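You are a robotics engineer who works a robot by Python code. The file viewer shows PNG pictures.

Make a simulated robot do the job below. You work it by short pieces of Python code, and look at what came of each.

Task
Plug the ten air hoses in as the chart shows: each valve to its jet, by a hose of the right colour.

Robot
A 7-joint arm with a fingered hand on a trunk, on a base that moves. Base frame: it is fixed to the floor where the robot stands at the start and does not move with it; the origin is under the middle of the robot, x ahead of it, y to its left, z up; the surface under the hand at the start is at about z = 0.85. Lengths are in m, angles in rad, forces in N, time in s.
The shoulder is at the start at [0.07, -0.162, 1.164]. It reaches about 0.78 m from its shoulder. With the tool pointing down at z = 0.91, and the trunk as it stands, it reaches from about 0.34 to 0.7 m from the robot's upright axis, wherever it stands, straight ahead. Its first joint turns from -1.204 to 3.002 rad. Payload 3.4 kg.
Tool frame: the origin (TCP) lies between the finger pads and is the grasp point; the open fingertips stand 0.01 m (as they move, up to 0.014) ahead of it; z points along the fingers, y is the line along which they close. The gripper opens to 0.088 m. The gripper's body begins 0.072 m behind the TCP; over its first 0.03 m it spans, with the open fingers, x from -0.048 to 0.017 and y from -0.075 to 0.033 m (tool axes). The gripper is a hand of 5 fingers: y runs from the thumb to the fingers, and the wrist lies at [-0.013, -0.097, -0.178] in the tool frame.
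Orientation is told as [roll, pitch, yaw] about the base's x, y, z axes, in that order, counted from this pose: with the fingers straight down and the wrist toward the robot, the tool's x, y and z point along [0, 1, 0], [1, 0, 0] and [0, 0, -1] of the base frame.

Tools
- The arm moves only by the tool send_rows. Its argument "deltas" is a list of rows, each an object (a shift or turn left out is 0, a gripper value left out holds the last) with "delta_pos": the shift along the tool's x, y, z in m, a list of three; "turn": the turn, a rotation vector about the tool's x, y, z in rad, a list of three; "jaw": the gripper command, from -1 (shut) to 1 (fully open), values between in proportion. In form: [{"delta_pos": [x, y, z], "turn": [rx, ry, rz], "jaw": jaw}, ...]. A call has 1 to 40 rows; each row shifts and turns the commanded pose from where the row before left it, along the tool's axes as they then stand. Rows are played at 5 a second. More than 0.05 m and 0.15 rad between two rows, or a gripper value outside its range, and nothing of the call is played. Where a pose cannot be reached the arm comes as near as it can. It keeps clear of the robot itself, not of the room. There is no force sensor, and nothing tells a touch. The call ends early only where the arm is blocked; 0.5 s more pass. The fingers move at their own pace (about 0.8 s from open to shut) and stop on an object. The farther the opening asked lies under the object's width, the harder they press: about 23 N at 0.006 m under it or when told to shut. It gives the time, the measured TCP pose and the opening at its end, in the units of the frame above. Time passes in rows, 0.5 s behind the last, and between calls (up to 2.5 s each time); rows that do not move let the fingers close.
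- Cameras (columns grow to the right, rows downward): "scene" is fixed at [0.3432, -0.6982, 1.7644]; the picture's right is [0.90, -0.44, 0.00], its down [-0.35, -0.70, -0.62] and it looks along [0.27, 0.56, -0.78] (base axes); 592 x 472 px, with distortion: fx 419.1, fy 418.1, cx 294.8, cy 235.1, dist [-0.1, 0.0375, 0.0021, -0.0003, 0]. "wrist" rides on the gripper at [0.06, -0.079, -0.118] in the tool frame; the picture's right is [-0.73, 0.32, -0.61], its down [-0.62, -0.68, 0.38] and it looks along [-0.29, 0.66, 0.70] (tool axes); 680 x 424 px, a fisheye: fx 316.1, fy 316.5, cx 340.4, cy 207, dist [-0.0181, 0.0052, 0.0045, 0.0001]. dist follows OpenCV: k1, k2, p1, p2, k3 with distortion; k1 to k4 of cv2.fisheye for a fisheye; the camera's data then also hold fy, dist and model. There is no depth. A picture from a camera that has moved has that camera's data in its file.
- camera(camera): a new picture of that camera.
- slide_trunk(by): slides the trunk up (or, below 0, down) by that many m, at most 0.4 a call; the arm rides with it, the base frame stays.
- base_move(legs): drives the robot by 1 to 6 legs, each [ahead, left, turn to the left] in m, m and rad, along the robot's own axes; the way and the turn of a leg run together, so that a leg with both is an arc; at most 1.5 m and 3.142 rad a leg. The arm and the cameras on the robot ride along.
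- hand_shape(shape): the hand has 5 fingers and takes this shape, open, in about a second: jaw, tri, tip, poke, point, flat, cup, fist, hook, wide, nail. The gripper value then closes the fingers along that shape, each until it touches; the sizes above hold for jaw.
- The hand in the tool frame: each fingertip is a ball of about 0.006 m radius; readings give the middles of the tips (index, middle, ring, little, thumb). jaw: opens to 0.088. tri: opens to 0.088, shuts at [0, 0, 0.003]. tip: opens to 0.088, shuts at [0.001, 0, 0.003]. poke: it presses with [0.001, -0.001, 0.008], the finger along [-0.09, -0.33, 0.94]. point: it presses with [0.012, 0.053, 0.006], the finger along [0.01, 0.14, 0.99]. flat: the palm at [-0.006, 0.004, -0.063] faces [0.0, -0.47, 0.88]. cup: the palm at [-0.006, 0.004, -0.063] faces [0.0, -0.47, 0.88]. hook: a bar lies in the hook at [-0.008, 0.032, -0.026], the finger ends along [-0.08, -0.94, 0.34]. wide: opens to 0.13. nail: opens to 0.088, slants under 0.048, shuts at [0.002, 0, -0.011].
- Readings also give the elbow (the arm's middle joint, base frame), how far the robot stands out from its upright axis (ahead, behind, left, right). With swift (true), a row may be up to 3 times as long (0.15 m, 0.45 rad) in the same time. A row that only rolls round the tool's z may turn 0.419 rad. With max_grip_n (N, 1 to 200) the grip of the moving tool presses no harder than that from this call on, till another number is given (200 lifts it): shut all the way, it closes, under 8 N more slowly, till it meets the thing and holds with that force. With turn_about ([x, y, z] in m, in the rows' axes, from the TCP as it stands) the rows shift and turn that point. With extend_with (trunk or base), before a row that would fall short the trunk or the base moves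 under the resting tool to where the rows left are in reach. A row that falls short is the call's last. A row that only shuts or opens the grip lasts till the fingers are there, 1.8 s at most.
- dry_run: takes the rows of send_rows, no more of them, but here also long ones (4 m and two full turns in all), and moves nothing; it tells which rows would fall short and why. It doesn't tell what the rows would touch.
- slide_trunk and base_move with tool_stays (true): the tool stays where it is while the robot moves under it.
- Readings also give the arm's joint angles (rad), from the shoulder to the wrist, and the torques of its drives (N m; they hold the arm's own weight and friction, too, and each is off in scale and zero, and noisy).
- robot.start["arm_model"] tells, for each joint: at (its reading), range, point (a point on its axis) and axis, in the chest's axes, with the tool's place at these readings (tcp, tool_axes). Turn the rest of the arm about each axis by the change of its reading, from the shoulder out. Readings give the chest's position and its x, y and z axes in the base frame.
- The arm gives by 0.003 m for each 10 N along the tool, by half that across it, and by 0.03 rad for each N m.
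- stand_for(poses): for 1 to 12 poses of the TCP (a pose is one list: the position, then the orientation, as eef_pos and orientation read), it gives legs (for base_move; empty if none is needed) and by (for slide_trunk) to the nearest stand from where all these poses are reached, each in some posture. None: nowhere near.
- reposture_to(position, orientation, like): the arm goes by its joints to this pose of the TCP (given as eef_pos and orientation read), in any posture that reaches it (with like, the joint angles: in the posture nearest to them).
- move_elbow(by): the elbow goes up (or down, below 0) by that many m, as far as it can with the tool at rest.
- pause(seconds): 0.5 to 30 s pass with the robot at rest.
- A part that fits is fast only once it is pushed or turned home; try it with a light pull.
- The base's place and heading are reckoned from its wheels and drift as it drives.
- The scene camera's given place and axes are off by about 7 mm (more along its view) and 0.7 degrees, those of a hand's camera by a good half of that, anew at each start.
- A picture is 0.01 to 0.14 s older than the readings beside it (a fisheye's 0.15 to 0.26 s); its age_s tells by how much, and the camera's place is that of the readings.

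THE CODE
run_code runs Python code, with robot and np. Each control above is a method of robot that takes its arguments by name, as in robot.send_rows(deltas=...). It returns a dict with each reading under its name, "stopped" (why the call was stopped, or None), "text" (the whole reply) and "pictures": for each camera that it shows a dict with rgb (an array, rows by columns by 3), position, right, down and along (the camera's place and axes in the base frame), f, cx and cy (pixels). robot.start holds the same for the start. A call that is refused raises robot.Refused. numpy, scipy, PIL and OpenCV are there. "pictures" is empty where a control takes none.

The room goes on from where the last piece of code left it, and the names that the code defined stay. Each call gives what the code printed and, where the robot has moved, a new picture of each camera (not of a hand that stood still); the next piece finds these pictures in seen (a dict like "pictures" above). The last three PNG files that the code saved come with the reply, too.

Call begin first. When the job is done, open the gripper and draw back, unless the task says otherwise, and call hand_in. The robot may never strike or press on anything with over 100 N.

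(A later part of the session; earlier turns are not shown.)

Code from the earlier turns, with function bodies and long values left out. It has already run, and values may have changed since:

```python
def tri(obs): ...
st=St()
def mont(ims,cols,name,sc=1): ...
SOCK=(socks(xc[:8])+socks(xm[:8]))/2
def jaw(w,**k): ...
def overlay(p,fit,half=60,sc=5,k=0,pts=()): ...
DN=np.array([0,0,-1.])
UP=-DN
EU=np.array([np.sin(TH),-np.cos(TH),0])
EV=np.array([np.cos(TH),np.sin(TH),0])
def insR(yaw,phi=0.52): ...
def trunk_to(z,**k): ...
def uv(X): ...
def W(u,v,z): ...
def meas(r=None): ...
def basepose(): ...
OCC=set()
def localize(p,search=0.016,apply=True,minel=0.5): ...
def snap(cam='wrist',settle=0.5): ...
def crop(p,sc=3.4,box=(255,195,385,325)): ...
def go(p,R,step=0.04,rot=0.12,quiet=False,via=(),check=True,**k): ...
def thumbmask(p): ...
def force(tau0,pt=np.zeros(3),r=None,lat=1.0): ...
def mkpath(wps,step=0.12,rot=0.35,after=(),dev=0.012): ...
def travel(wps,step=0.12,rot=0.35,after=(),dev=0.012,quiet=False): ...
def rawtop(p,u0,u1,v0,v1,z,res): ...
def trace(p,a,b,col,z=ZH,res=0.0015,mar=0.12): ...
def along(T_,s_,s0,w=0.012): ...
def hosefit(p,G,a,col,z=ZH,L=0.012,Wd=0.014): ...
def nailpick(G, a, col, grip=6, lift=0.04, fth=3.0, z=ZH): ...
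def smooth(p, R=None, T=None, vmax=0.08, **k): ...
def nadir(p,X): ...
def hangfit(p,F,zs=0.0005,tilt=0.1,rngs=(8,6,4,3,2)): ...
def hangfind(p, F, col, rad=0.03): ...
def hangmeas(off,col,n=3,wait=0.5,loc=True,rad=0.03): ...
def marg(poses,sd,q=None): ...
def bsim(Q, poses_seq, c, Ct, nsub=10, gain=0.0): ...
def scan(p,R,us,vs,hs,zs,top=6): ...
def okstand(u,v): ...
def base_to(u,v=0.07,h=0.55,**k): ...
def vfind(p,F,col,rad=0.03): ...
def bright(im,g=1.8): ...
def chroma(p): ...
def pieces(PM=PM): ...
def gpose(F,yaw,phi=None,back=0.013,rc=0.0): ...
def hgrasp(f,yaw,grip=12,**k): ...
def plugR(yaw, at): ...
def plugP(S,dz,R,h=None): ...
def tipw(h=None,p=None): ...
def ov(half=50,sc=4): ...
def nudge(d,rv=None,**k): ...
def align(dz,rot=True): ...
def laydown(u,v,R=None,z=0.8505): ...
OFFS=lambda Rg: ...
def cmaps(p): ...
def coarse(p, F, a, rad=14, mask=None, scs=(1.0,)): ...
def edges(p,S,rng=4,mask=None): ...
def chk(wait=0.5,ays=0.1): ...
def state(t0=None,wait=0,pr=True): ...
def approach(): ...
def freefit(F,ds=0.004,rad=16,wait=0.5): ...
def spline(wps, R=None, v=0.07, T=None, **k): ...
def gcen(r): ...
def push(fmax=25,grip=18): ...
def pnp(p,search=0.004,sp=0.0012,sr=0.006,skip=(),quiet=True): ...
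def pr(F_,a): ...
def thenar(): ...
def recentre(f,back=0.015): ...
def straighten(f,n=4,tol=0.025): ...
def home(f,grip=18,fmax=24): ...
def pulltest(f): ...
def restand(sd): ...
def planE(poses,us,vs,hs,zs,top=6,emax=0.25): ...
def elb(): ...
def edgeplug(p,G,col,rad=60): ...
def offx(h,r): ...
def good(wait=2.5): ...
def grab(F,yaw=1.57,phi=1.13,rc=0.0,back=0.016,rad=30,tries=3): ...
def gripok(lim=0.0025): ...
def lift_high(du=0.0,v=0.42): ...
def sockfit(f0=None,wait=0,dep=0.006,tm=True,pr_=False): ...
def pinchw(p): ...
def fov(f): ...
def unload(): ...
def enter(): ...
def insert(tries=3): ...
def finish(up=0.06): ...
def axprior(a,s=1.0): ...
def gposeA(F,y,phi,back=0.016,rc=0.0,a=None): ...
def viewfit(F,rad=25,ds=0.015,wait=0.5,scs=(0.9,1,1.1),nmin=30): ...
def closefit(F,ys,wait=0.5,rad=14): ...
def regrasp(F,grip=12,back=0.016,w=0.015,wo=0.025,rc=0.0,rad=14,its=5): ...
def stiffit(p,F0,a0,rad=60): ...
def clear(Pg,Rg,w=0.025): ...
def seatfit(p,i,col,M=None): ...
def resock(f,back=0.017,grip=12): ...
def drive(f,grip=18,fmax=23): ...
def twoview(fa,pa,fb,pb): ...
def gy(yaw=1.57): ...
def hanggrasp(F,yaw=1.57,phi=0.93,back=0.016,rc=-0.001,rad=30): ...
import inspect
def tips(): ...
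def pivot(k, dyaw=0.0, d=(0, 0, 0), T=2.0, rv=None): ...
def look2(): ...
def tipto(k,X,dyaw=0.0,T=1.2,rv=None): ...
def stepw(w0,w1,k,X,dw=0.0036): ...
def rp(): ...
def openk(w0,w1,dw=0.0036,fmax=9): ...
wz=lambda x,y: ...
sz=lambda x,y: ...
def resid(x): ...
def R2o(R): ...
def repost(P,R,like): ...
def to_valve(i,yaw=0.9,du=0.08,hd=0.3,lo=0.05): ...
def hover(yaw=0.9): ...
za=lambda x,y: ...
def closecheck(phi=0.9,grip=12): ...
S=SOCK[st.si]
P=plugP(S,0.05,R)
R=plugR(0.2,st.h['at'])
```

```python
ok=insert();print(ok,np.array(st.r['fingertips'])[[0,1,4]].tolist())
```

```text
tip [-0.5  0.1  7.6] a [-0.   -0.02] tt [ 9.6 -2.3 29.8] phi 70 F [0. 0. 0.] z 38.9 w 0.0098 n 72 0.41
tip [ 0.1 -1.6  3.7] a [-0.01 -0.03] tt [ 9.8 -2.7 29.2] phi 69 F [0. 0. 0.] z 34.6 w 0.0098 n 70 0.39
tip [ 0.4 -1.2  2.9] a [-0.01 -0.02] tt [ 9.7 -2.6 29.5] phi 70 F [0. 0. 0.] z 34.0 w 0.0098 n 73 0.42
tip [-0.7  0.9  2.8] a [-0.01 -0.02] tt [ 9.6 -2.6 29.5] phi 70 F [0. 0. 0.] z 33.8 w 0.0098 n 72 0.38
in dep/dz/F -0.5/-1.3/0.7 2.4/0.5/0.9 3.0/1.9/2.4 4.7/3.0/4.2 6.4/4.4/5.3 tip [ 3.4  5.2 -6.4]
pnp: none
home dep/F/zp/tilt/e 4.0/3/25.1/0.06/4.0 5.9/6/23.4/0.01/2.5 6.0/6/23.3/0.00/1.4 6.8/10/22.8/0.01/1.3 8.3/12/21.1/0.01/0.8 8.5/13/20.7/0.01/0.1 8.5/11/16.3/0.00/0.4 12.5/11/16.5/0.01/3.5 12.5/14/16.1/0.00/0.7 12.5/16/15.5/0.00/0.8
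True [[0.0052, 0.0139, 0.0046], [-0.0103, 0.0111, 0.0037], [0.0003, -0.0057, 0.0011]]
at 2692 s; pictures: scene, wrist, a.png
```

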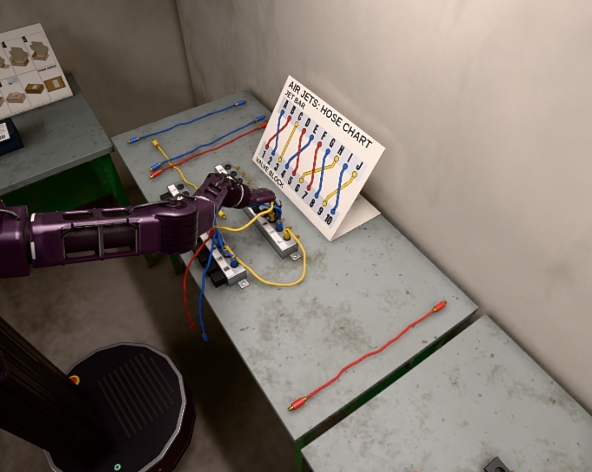

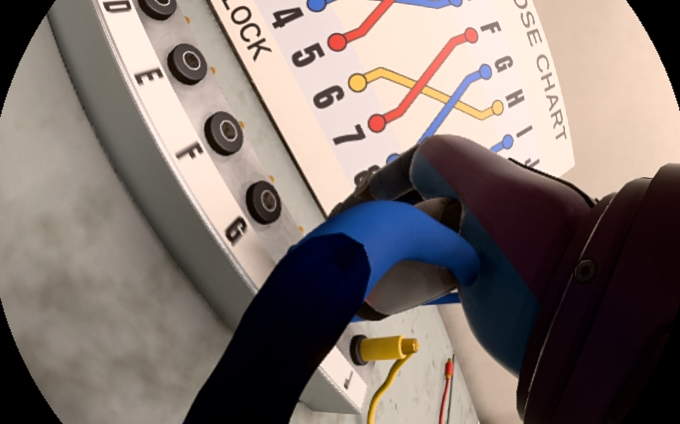

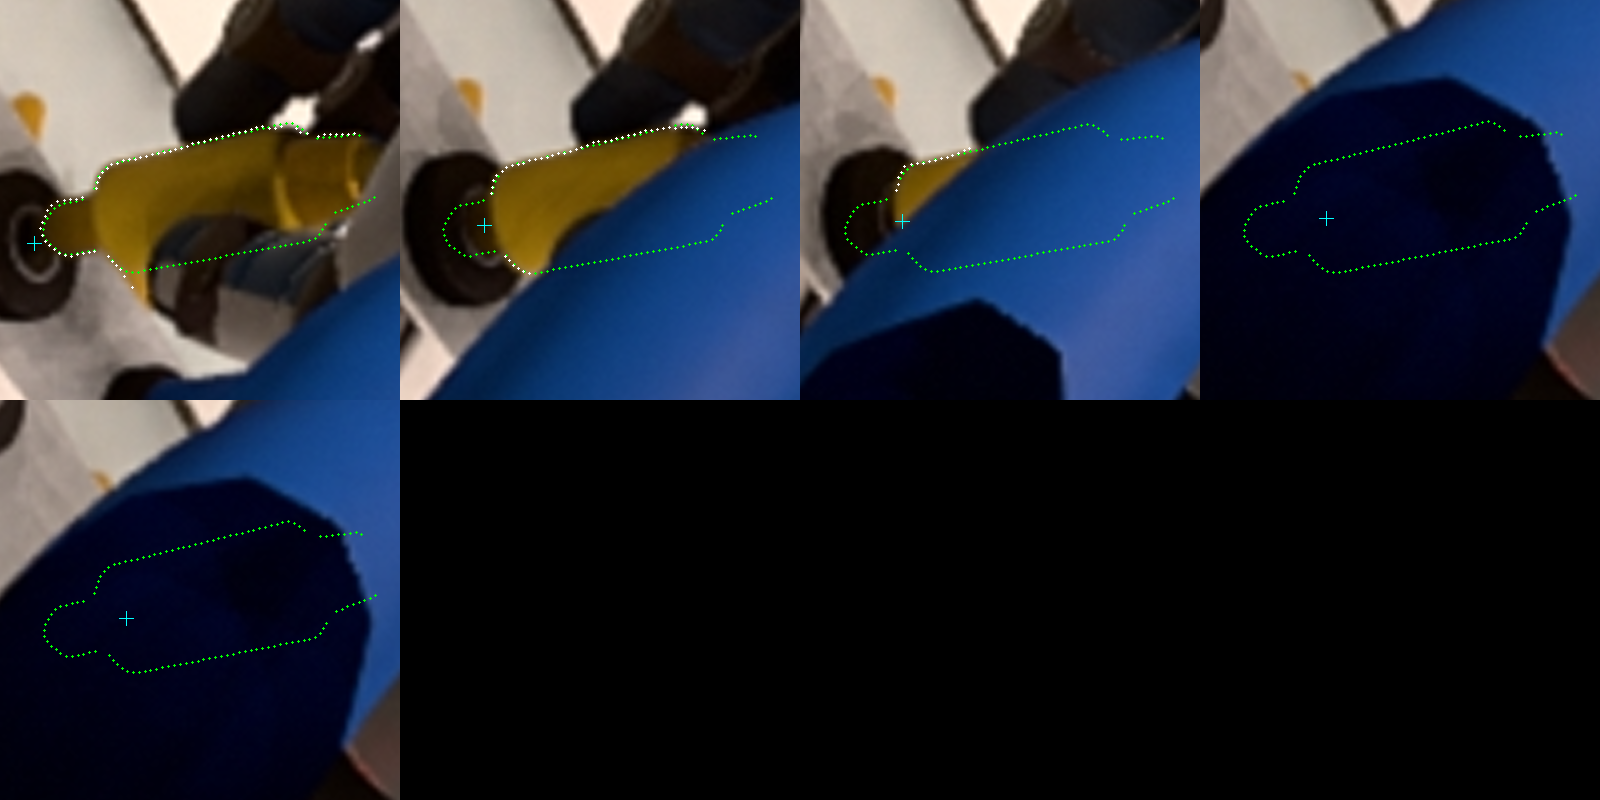

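```python
st.r=robot.send_rows(deltas=[{'jaw':-1}],max_grip_n=14);log=[]
for k in range(8):
    F=force(st.t0);log.append((round(F[2],1),round((meas()[0][2]-S[2])*1000,1)))
    if F[2]<-3.5: break
    nudge(UP*0.0017)
print(log)
nudge(DN*0.002);jaw(0.022);smooth(st.p+UP*0.022,T=1.4);f=sockfit(None,wait=0.8,dep=0.012,pr_=True);mont([fov(f)],1,'b.png')
```

```text
[(np.float64(2.6), np.float64(18.8)), (np.float64(-1.2), np.float64(19.0)), (np.float64(-3.9), np.float64(19.2))]
dep 13.3 axis [-0.016 -0.025] n 81 0.29 tcp [-0.6 -5.4 39.8]
at 2698 s; pictures: scene, wrist, b.png
```

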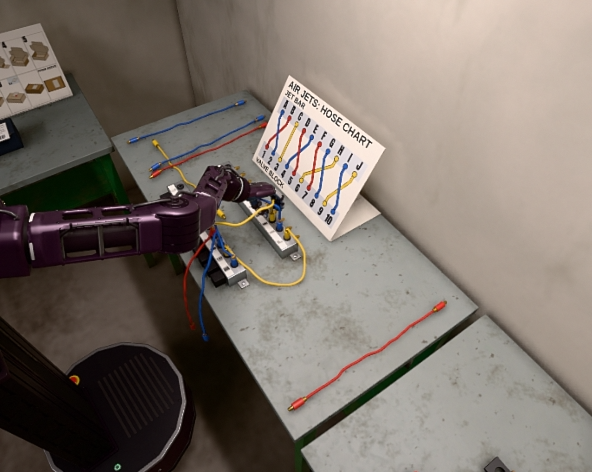

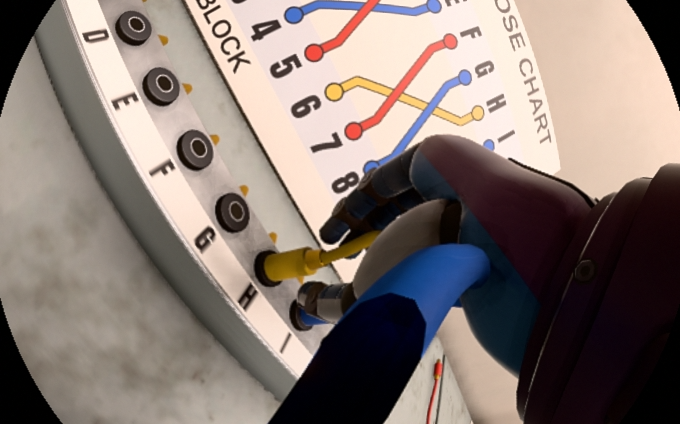

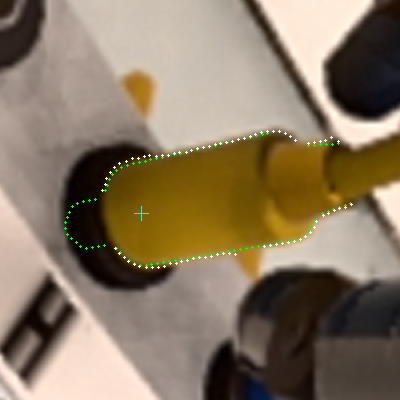

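```python
OCC.add(17);st.nostem=False
spline([st.p-EU*0.04+UP*0.015,st.p-EU*0.12+UP*0.05-EV*0.01,W(-0.13,0.52,1.06)],T=4);p1=snap(settle=1.0)
spline([W(-0.14,0.38,1.06),W(-0.12,0.30,1.05)],insR(0.7,1.0),T=3);p=snap(settle=1.0);ps=snap('scene',0)
mont([bright(crop(ps,5,(160,150,320,350)),1.2),p1['rgb']],2,'a.png')
```

```text
at 2708 s; pictures: scene, wrist, a.png
```

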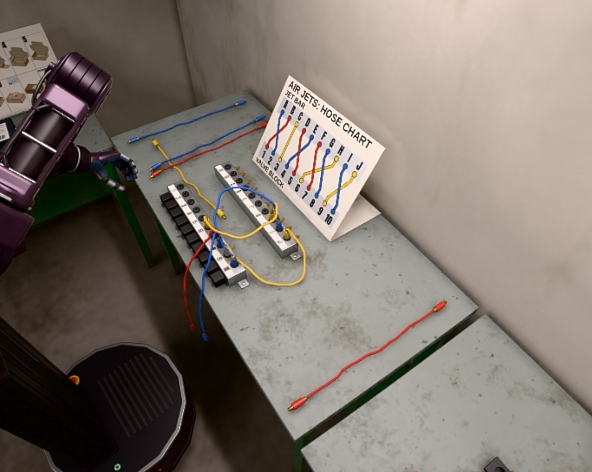

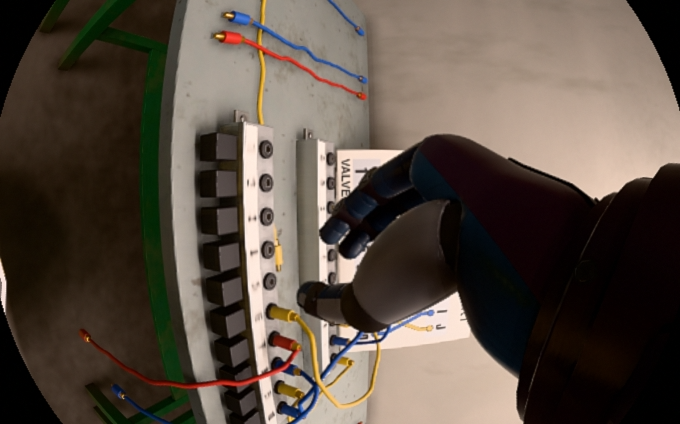

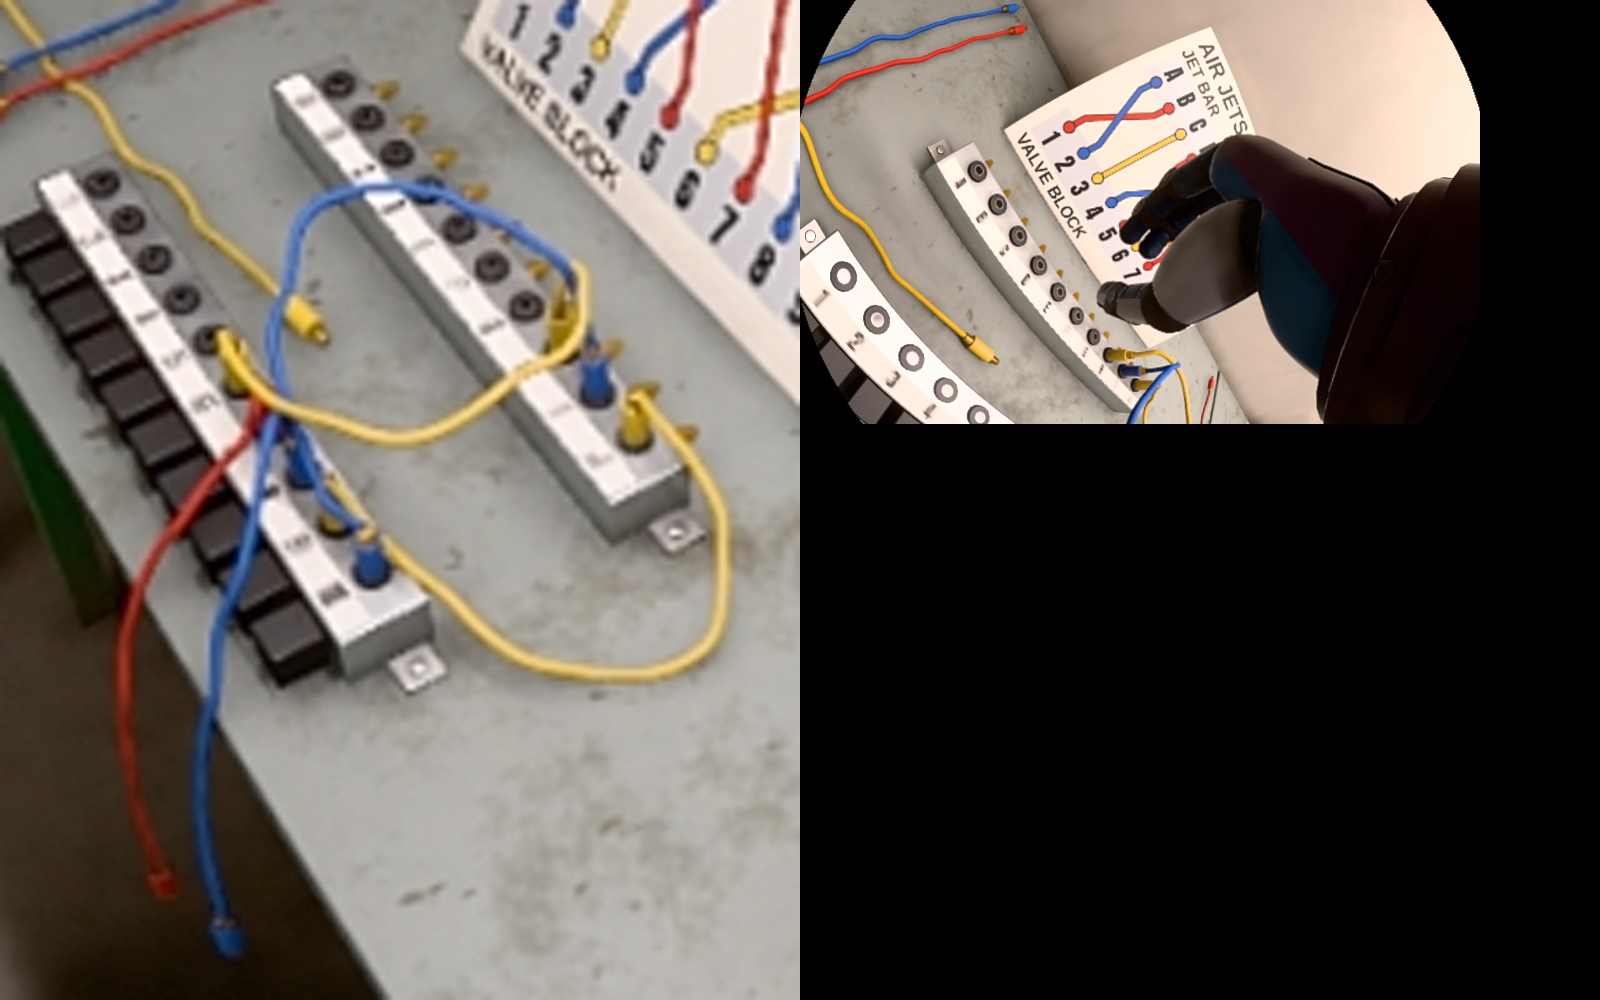

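```python
st.col='b';st.si=16;st.ax=DN.copy();st.axs=0.01
X,e=tri([(ps,(205.3,337.5)),(p,(117,390))]);print(uv(X),e)
Fh=X-UP*0.012
def lowstand(Fh,yaw=1.57,phi=0.9,du=0.0):
    u=Fh@EU;Pg,Rg=gpose(Fh,yaw,phi)
    if st.p[2]<1.04: smooth(st.p+UP*(1.04-st.p[2]),T=1.6)
    b,th=basepose();base_to(b@EU,-0.22,th)
    base_to(max(-0.32,u+du),-0.27,0.15)
    if st.r['shape']!='jaw': st.r=robot.hand_shape(shape='jaw')
    jaw(0.03)
    go(W(u,0.19,st.r['chest position'][2]-0.36),Rg,step=0.025,rot=0.1,quiet=True)
    trunk_to(1.06);print(uv(st.p),elb())
    go(Pg+UP*0.10-EV*0.07-EU*0.0,Rg,step=0.025,rot=0.1);print(elb())
    f=viewfit(Fh,40,wait=1.0);mont([bright(overlay(f['p'],f,90,3),1.6)],1,'a.png');return f
f=lowstand(Fh,1.7,0.9,0.03)
```

```text
[0.1594 0.3182 0.6433] [0.6793386596405713, 1.0317448199054915]
base u,v,h [ 0.017 -0.215  0.264] stop None
base u,v,h [ 0.189 -0.27   0.151] stop None
[0.16   0.1911 0.6936] [0.466 0.081 1.012]
t 2720.8 uvz [0.158  0.2461 0.7464] err [-0.6  1.5 -0.5] w 0.0299 q [ 1.64  0.43 -2.3   1.79 -0.03 -0.29  0.82]
[0.457 0.094 1.062]
view [0.1574 0.3185 0.6409] axis [-0.  0. -1.] n 63 0.15 bias 0.39 sc 0.79
at 2722 s; pictures: scene, wrist, a.png
```

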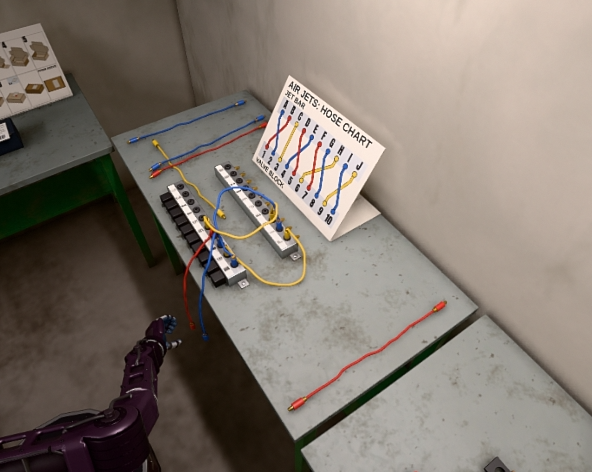

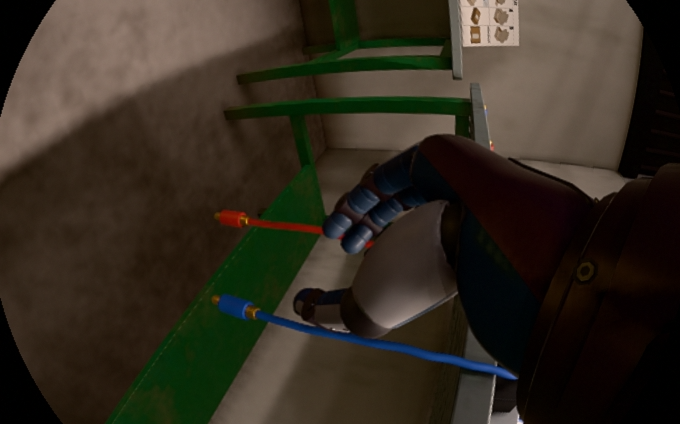

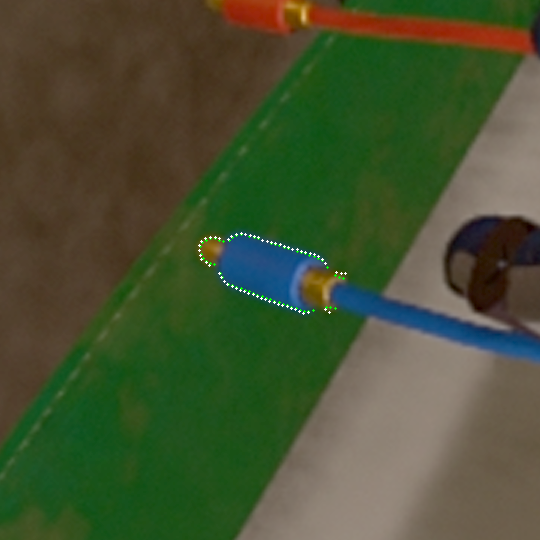

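```python
src_gd=inspect.getsource(good).replace("<0.0098","<0.0112").replace("abs(o1)<0.0018","abs(o1)<0.0015").replace("abs(dy)<0.0024","abs(dy)<0.0019");exec(src_gd)
print(grab(f['F'],1.57,0.95,rc=0.0));print(st.r['fingertips'])
```

```text
view [0.1551 0.3235 0.6357] axis [ 0. -0. -1.] n 88 0.32 bias 0.37 sc 1.01
view [0.1557 0.3225 0.6367] axis [ 0. -0. -1.] n 82 0.22 bias 0.4 sc 0.95
tri [0.1552 0.3231 0.6361] [ 0.  0. -1.] clear 1
view [0.1554 0.3221 0.637 ] axis [-0.01 -0.01 -1.  ] n 61 0.38 bias 0.53 sc 0.71
narrow err across 0.2 along 0.6 phi 54 axis [-0.02 -0.04 -1.  ] 71 0.38 0.57 0.76
inhand tip [15.1 -2.8 28.1] ay -0.111 phi 51.6 back 18.0 off [-2.5 -0.1  1.9] n 73 rms 0.52 w 0.008
inhand tip [16.  -2.  27.8] ay -0.081 phi 50.8 back 17.5 off [-1.9 -0.   1.5] n 74 rms 0.42 w 0.0072
POOR off -3.1 -2.4 dy -0.7 w 0.0072
rc -0.001137605793204089
narrow err across -4.5 along 1.8 phi 54 axis [ 0.04 -0.01 -1.  ] 70 0.62 0.49 0.72
   free y 1.7 81
narrow err across 3.5 along -0.0 phi 54 axis [ 0.01 -0.03 -1.  ] 81 0.41 0.59 0.88
   free y -1.8 94
narrow err across -0.8 along -0.4 phi 54 axis [ 0.05  0.   -1.  ] 70 0.45 0.53 0.76
inhand tip [16.9 -3.  25.8] ay -0.158 phi 51.5 back 17.0 off [-0.2 -0.   0.1] n 81 rms 0.37 w 0.0098
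inhand tip [16.9 -3.1 25.8] ay -0.159 phi 51.4 back 17.0 off [-0.2 -0.   0.1] n 80 rms 0.38 w 0.0098
GOOD off -0.2 -0.2 dy 0.7 w 0.0098
True
[[0.0058, 0.0115, 0.0046], [-0.0088, 0.0108, 0.0023], [-0.0232, 0.0053, -0.0004], [-0.0359, 0.0072, -0.0102], [-0.0004, -0.0099, 0.0027]]
at 2756 s; pictures: scene, wrist, b.png, a.png
```

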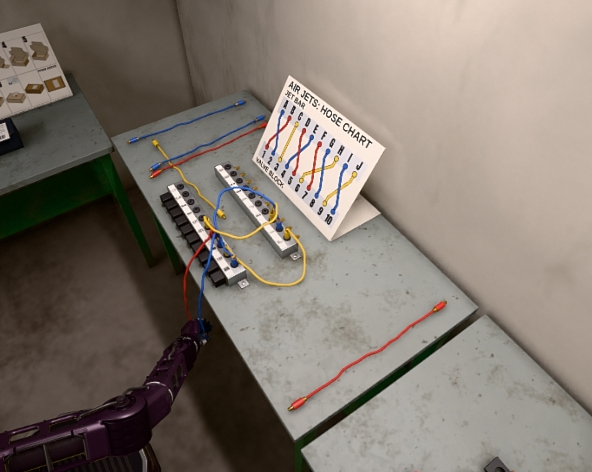

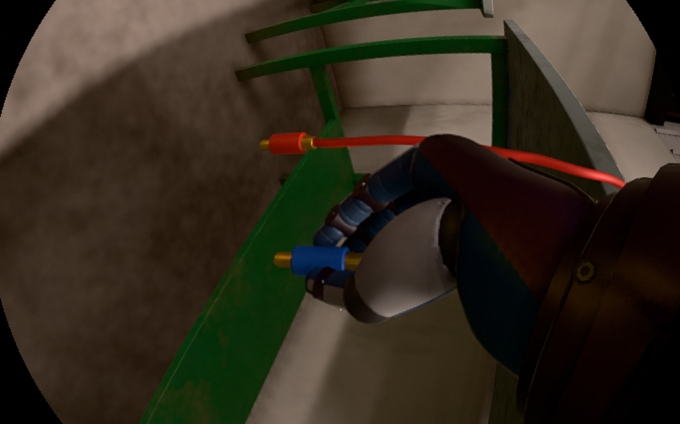

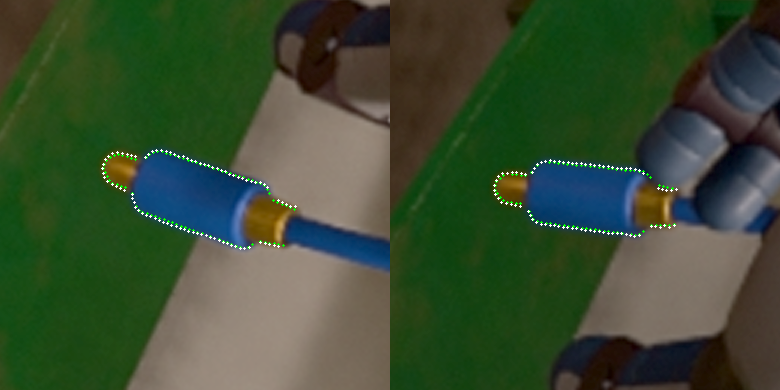

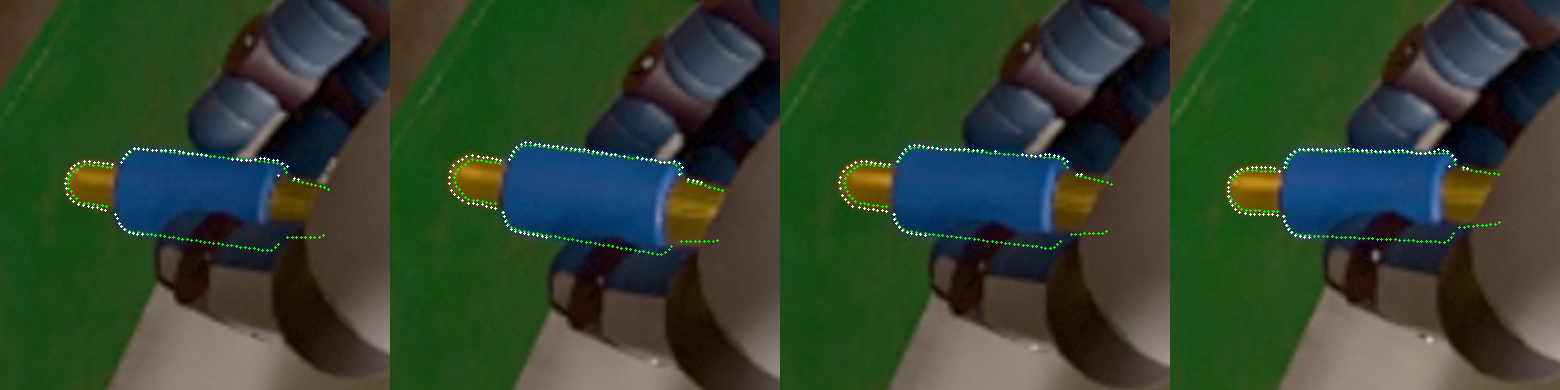

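```python
def carry2(uleft,yaw=0.85,ub=None):
    u=st.p@EU;z=st.p[2];R=plugR(1.15,st.h['at'])
    spline([W(u-0.008,0.28,z+0.04),W(u-0.025,0.245,max(0.71,z+0.09)),W(u-0.04,0.235,0.77)],R,v=0.05);gripok()
    trunk_to(1.30);gripok()
    u=st.p@EU;R=plugR(yaw,st.h['at'])
    spline([W((u+uleft)/2,0.29,1.07),W(uleft,0.40,1.11)],R,v=0.06);gripok()
    base_to(max(-0.32,SOCK[st.si]@EU-0.04) if ub is None else ub,-0.06,0.25,tool_stays=True);print(st.r['joint angles'],elb())
    h=chk(0.5);localize(st.hp,search=0.018,minel=0.35)
def tojet(yaw=0.3,lo=0.04):
    S=SOCK[st.si];R=plugR(yaw,st.h['at']);P=plugP(S,0.05,R)
    spline([W(min(st.p@EU,S@EU-0.06),0.53,1.07),P-EU*lo],R,v=0.05);h=chk(0.5)
    localize(st.hp,search=0.008,minel=0.3);state();print(st.r['joint angles'],elb(),round(offx(st.h,st.r)*1000,1))
carry2(-0.07)
```

```text
inhand tip [16.4 -2.6 26.1] ay -0.146 phi 52.2 back 16.9 off [-0.3  0.   0.3] n 75 rms 0.39 w 0.0097
inhand tip [16.8 -3.1 25.5] ay -0.164 phi 50.9 back 16.7 off [-0.3  0.   0.2] n 78 rms 0.44 w 0.0097
DRY: would fall short: row 18, 19, 20, 21, 22 (row 18: joint 2 at its end (1 is at the shoulder); short by 0.005 m and 0.0 rad; no clear posture reaches the last pose from here; it does with the base 0.1 m ahead and 0.0 to the left; with extend_with the robot looks for a place from which the rows are in reach)
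Traceback (most recent call last):
  File "code308", line 13, in <module>
    carry2(-0.07)
    ~~~~~~^^^^^^^
  File "code308", line 6, in carry2
    spline([W((u+uleft)/2,0.29,1.07),W(uleft,0.40,1.11)],R,v=0.06);gripok()
    ~~~~~~^^^^^^^^^^^^^^^^^^^^^^^^^^^^^^^^^^^^^^^^^^^^^^^^^^^^^^^^
  File "code133", line 10, in spline
    if not dd['text'].startswith('every'): print('DRY:',dd['text'].split('\n')[0]);raise RuntimeError('unreachable')
                                                                                   ^^^^^^^^^^^^^^^^^^^^^^^^^^^^^^^^^
RuntimeError: unreachable
at 2764 s; pictures: scene, wrist
```

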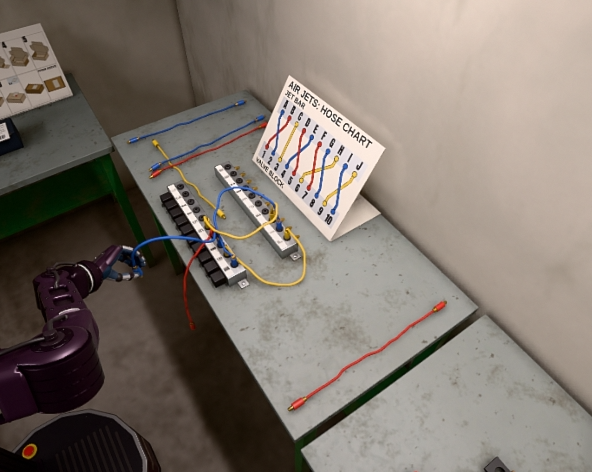

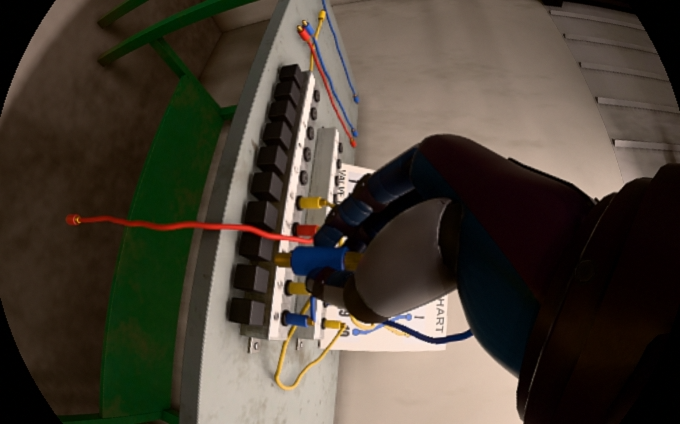

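```python
smooth(st.p+UP*0.04+EV*0.02,T=1.6)
base_to(0.03,-0.25,0.2);gripok();print(uv(st.p))
def carry3(uleft,yaw=0.85,ub=None):
    u=st.p@EU;R=plugR(yaw,st.h['at'])
    spline([W((u+uleft)/2,0.31,1.08),W(uleft,0.40,1.11)],R,v=0.06);gripok()
    base_to(max(-0.32,SOCK[st.si]@EU-0.04) if ub is None else ub,-0.06,0.25,tool_stays=True);print(st.r['joint angles'],elb())
    h=chk(0.5);localize(st.hp,search=0.018,minel=0.35)
carry3(-0.07)
```

```text
base u,v,h [ 0.034 -0.254  0.202] stop None
inhand tip [16.5 -2.3 26. ] ay -0.135 phi 52.1 back 16.8 off [-0.3  0.   0.2] n 74 rms 0.45 w 0.0097
[-0.0674  0.2709  1.0496]
inhand tip [16.6 -1.5 26.7] ay -0.106 phi 52.2 back 17.2 off [-0.5  0.   0.4] n 75 rms 0.52 w 0.0097
base u,v,h [-0.009 -0.064  0.244] stop None
[1.967, 0.183, -2.222, 2.272, 0.571, -1.414, 1.475] [0.144 0.316 1.408]
inhand tip [13.3 -0.1 29.1] ay -0.076 phi 56.1 back 17.8 off [-2.3  0.   1.5] n 69 rms 0.47 w 0.0087
localize n 12 shift mm [-1.2377 -3.0499] rot -0.0053 rms mm 0.19
at 2782 s; pictures: scene, wrist
```

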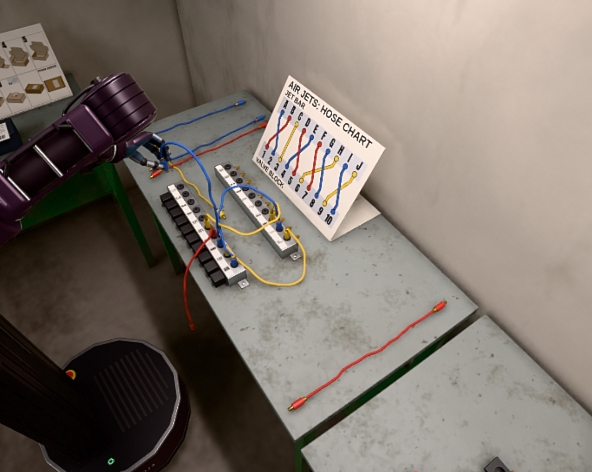

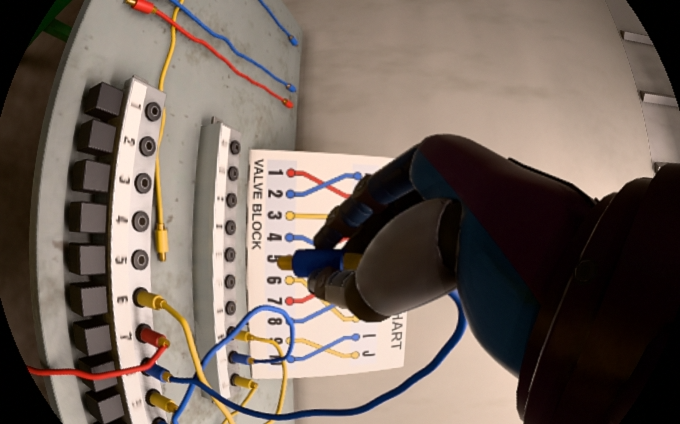

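```python
print(np.array(st.r['fingertips'])[[0,1,4]].tolist())
tojet(0.3);print(np.array(st.r['fingertips'])[[0,1,4]].tolist());mont([bright(ov(70,5),1.5)],1,'a.png')
```

```text
[[0.0057, 0.0117, 0.0043], [-0.01, 0.0114, 0.0033], [-0.0001, -0.0092, 0.0015]]
inhand tip [11.3 -1.6 29.5] ay -0.117 phi 61.4 back 17.7 off [-1.9  0.   1. ] n 69 rms 0.52 w 0.0084
localize n 5 shift mm [0.2779 0.3197] rot -0.0012 rms mm 0.13
tip [-37.5   0.4  49.2] a [ 0.1  -0.01] tt [11.2 -1.6 29.7] phi 61 F [0. 0. 0.] z 80.2 w 0.0084 n 68 0.49
[1.438, 0.082, -2.066, 0.97, 0.709, -1.058, 1.038] [0.11  0.323 1.242] -2.2
[[0.0057, 0.0105, 0.0033], [-0.01, 0.0114, 0.0033], [-0.0001, -0.0092, 0.0015]]
at 2788 s; pictures: scene, wrist, a.png
```

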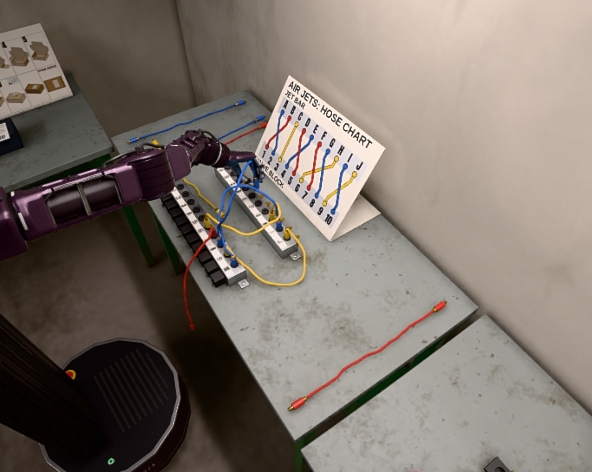

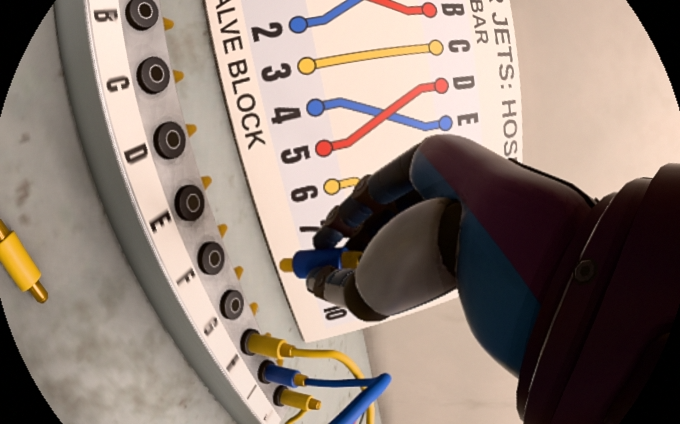

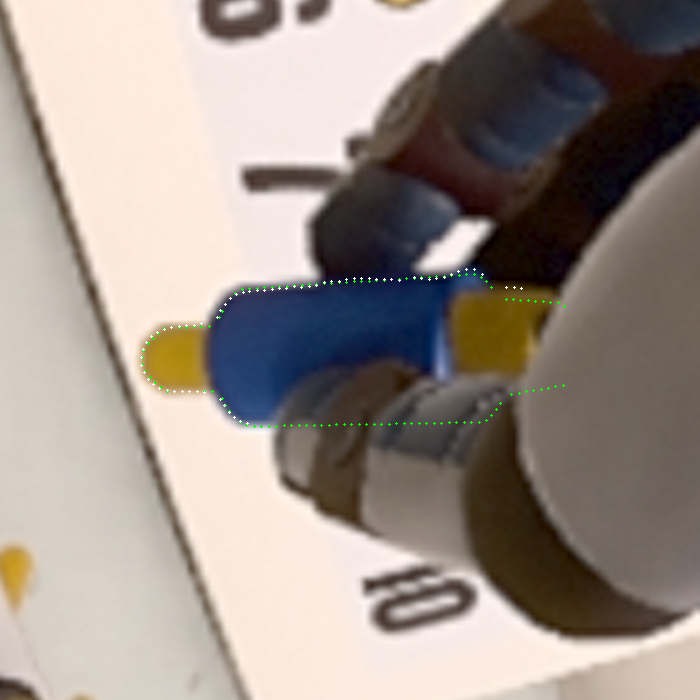

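```python
hover(0.3);state(wait=1.0)
```

```text
tip [ 0.9 -0.  17.5] a [0.04 0.02] tt [10.2 -1.5 30.2] phi 64 F [0. 0. 0.] z 48.8 w 0.0084 n 67 0.46
[1.386, 0.232, -2.046, 1.073, 0.576, -0.955, 1.161] -2.0 [[0.0057, 0.0105, 0.0033], [-0.01, 0.0114, 0.0033], [-0.0001, -0.0092, 0.0015]]
tip [ 1.4  0.4 17.3] a [0.05 0.03] tt [ 9.7 -1.3 30.6] phi 65 F [0. 0. 0.] z 48.8 w 0.0084 n 66 0.52
at 2794 s; pictures: scene, wrist, a.png
```

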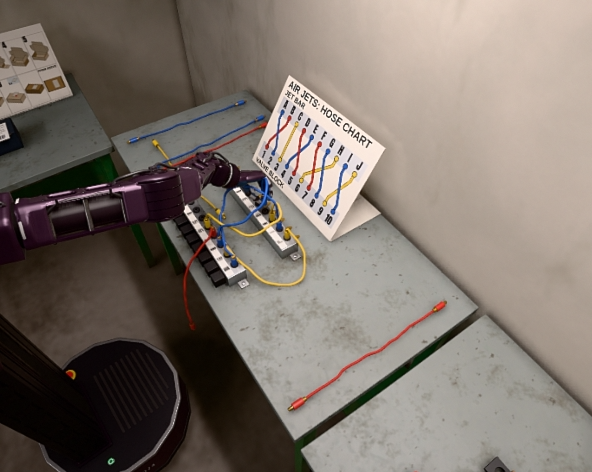

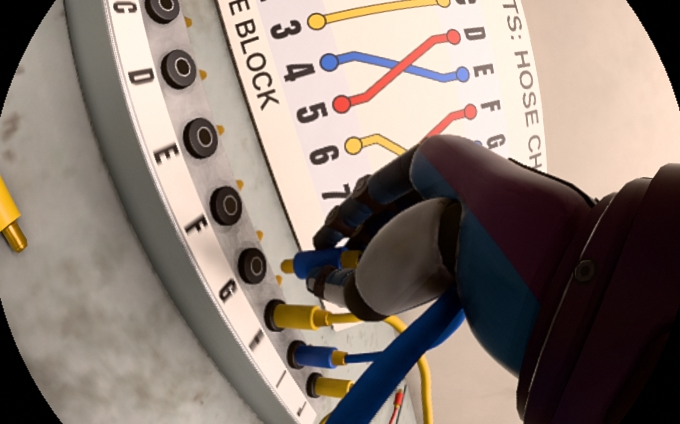

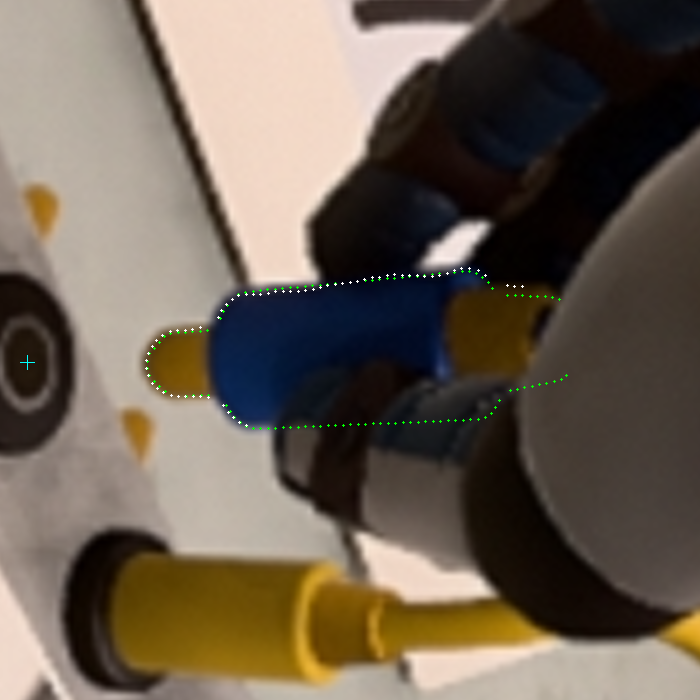

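```python
ok=insert();print(ok,np.array(st.r['fingertips'])[[0,1,4]].tolist())
```

```text
tip [ 0.  -0.7  8.2] a [-0.02 -0.03] tt [10.3 -1.9 29.8] phi 64 F [0. 0. 0.] z 39.6 w 0.0084 n 67 0.39
tip [0.7 0.5 1.8] a [0.   0.01] tt [ 9.9 -1.7 30.3] phi 64 F [0. 0. 0.] z 33.3 w 0.0084 n 62 0.42
tip [-0.  -0.1  3.5] a [-0.   -0.01] tt [10.3 -2.1 29.8] phi 63 F [0. 0. 0.] z 34.8 w 0.0084 n 67 0.48
in dep/dz/F -0.2/-0.9/-0.6 1.0/0.2/1.2 3.4/1.7/2.8 4.0/2.9/2.9 5.2/3.7/4.7 5.9/4.6/5.8 tip [ 2.8  3.8 -5.9]
home dep/F/zp/tilt/e 6.6/7/23.8/0.06/2.5 6.7/6/23.6/0.05/2.1 7.2/9/23.4/0.03/1.7 8.2/10/22.2/0.03/0.9 8.6/12/21.2/0.02/0.5 10.4/11/19.4/0.02/1.1 12.3/12/17.5/0.03/0.1 13.1/15/16.3/0.03/0.1
True [[0.0074, 0.0106, 0.004], [-0.0098, 0.012, 0.0042], [-0.0007, -0.0045, 0.001]]
at 2809 s; pictures: scene, wrist, a.png
```

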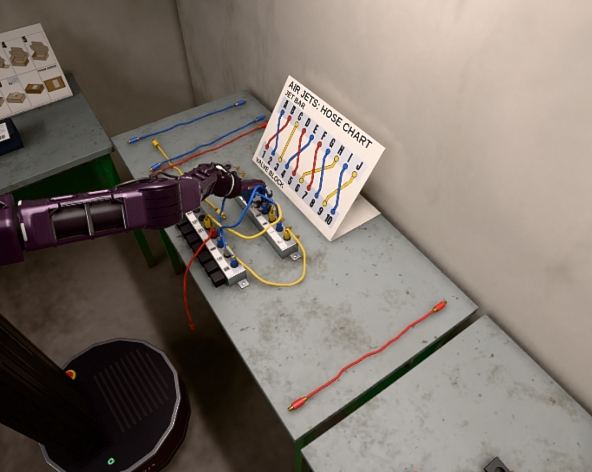

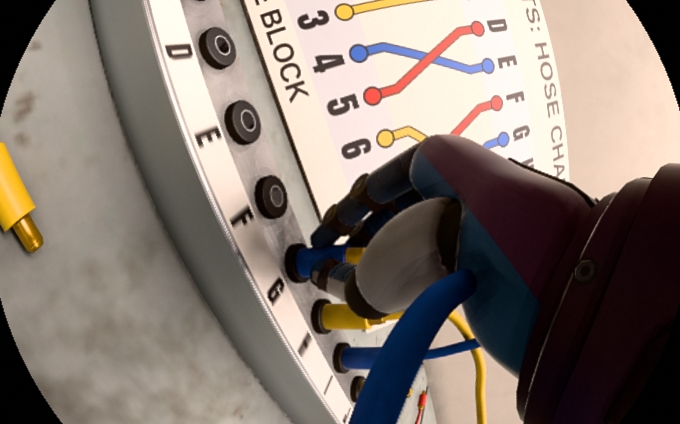

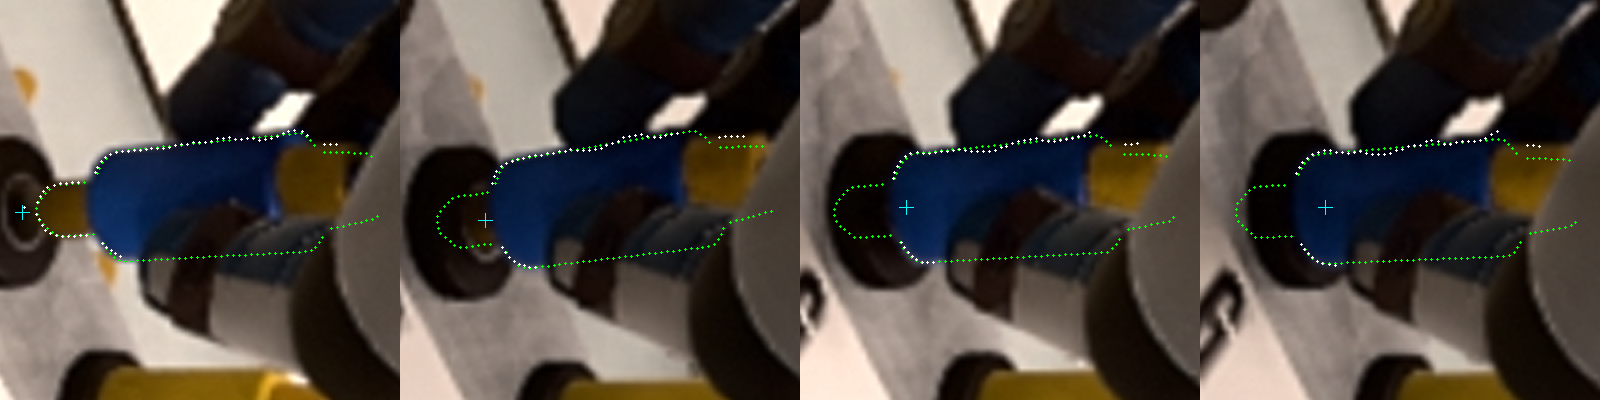

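```python
finish(0.022)
def leave():
    spline([st.p-EU*0.04+UP*0.015,st.p-EU*0.10+UP*0.05-EV*0.01],T=3);p=snap(settle=1.0);return p
p=leave();g=seatfit(p,16,'b',thumbmask(p));print(round(g['gap'],1),g['n'],g['rms'])
mont([bright(overlay(p,dict(F=SOCK[16],a=DN),45,7,0,[SOCK[16]]),1.5)],1,'a.png')
```

```text
pull -3.6 N, depth 13.0 -> 12.9
dep 12.7 axis [-0.066 -0.026] n 81 0.37 tcp [ 0.4 -4.7 37.2]
0.0 50 0.34802802146492373
at 2820 s; pictures: scene, wrist, b.png, a.png
```

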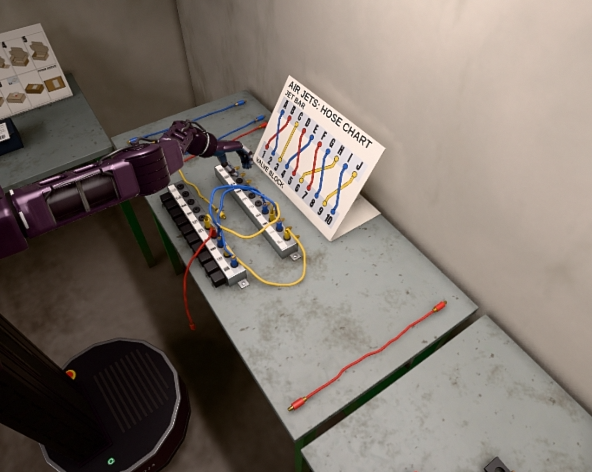

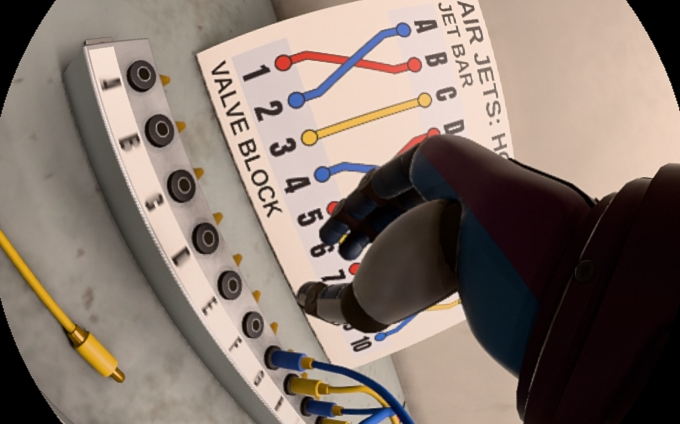

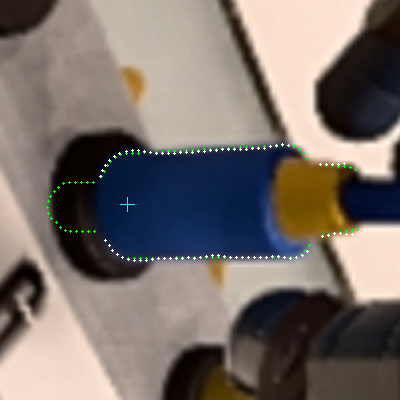

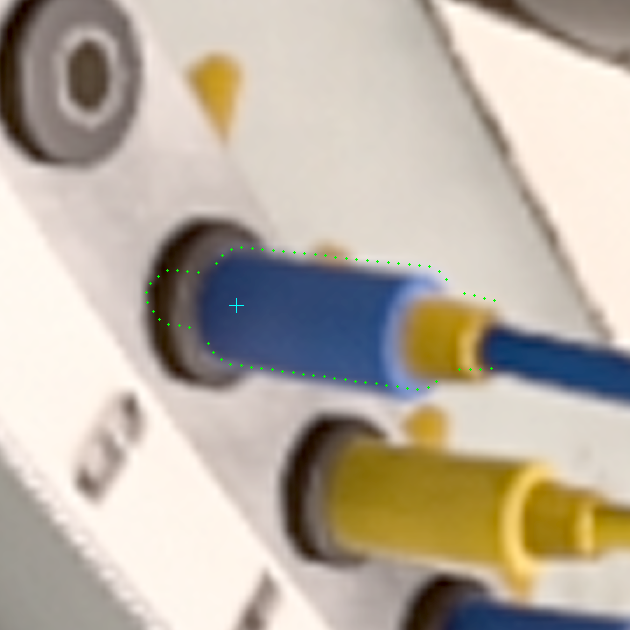

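```python
def tofront():
    smooth(st.p+UP*max(0.0,1.06-st.p[2])-EU*0.02-EV*0.04,T=2)
    b,th=basepose();base_to(b@EU,-0.2,th)
    smooth(W(st.p@EU,0.28,1.05),insR(0.9,1.0),T=3)
tofront()
st.col='r';st.si=15;st.ax=DN.copy();st.axs=0.01
f=lowstand(W(0.075,0.305,0.577),1.57,0.9,-0.02)
```

```text
base u,v,h [-0.015 -0.195  0.238] stop None
base u,v,h [-0.014 -0.225  0.242] stop None
base u,v,h [ 0.059 -0.268  0.147] stop None
[0.0754 0.1894 0.707 ] [0.375 0.066 1.017]
t 2837.0 uvz [0.0755 0.2338 0.6929] err [ 0.5 -0.5  0.4] w 0.0295 q [ 1.44  0.57 -2.22  1.81 -0.13 -0.41  0.76]
[0.364 0.071 1.005]
view [0.0694 0.3137 0.5722] axis [ 0. -0. -1.] n 60 0.25 bias 0.14 sc 0.7
at 2838 s; pictures: scene, wrist, a.png
```

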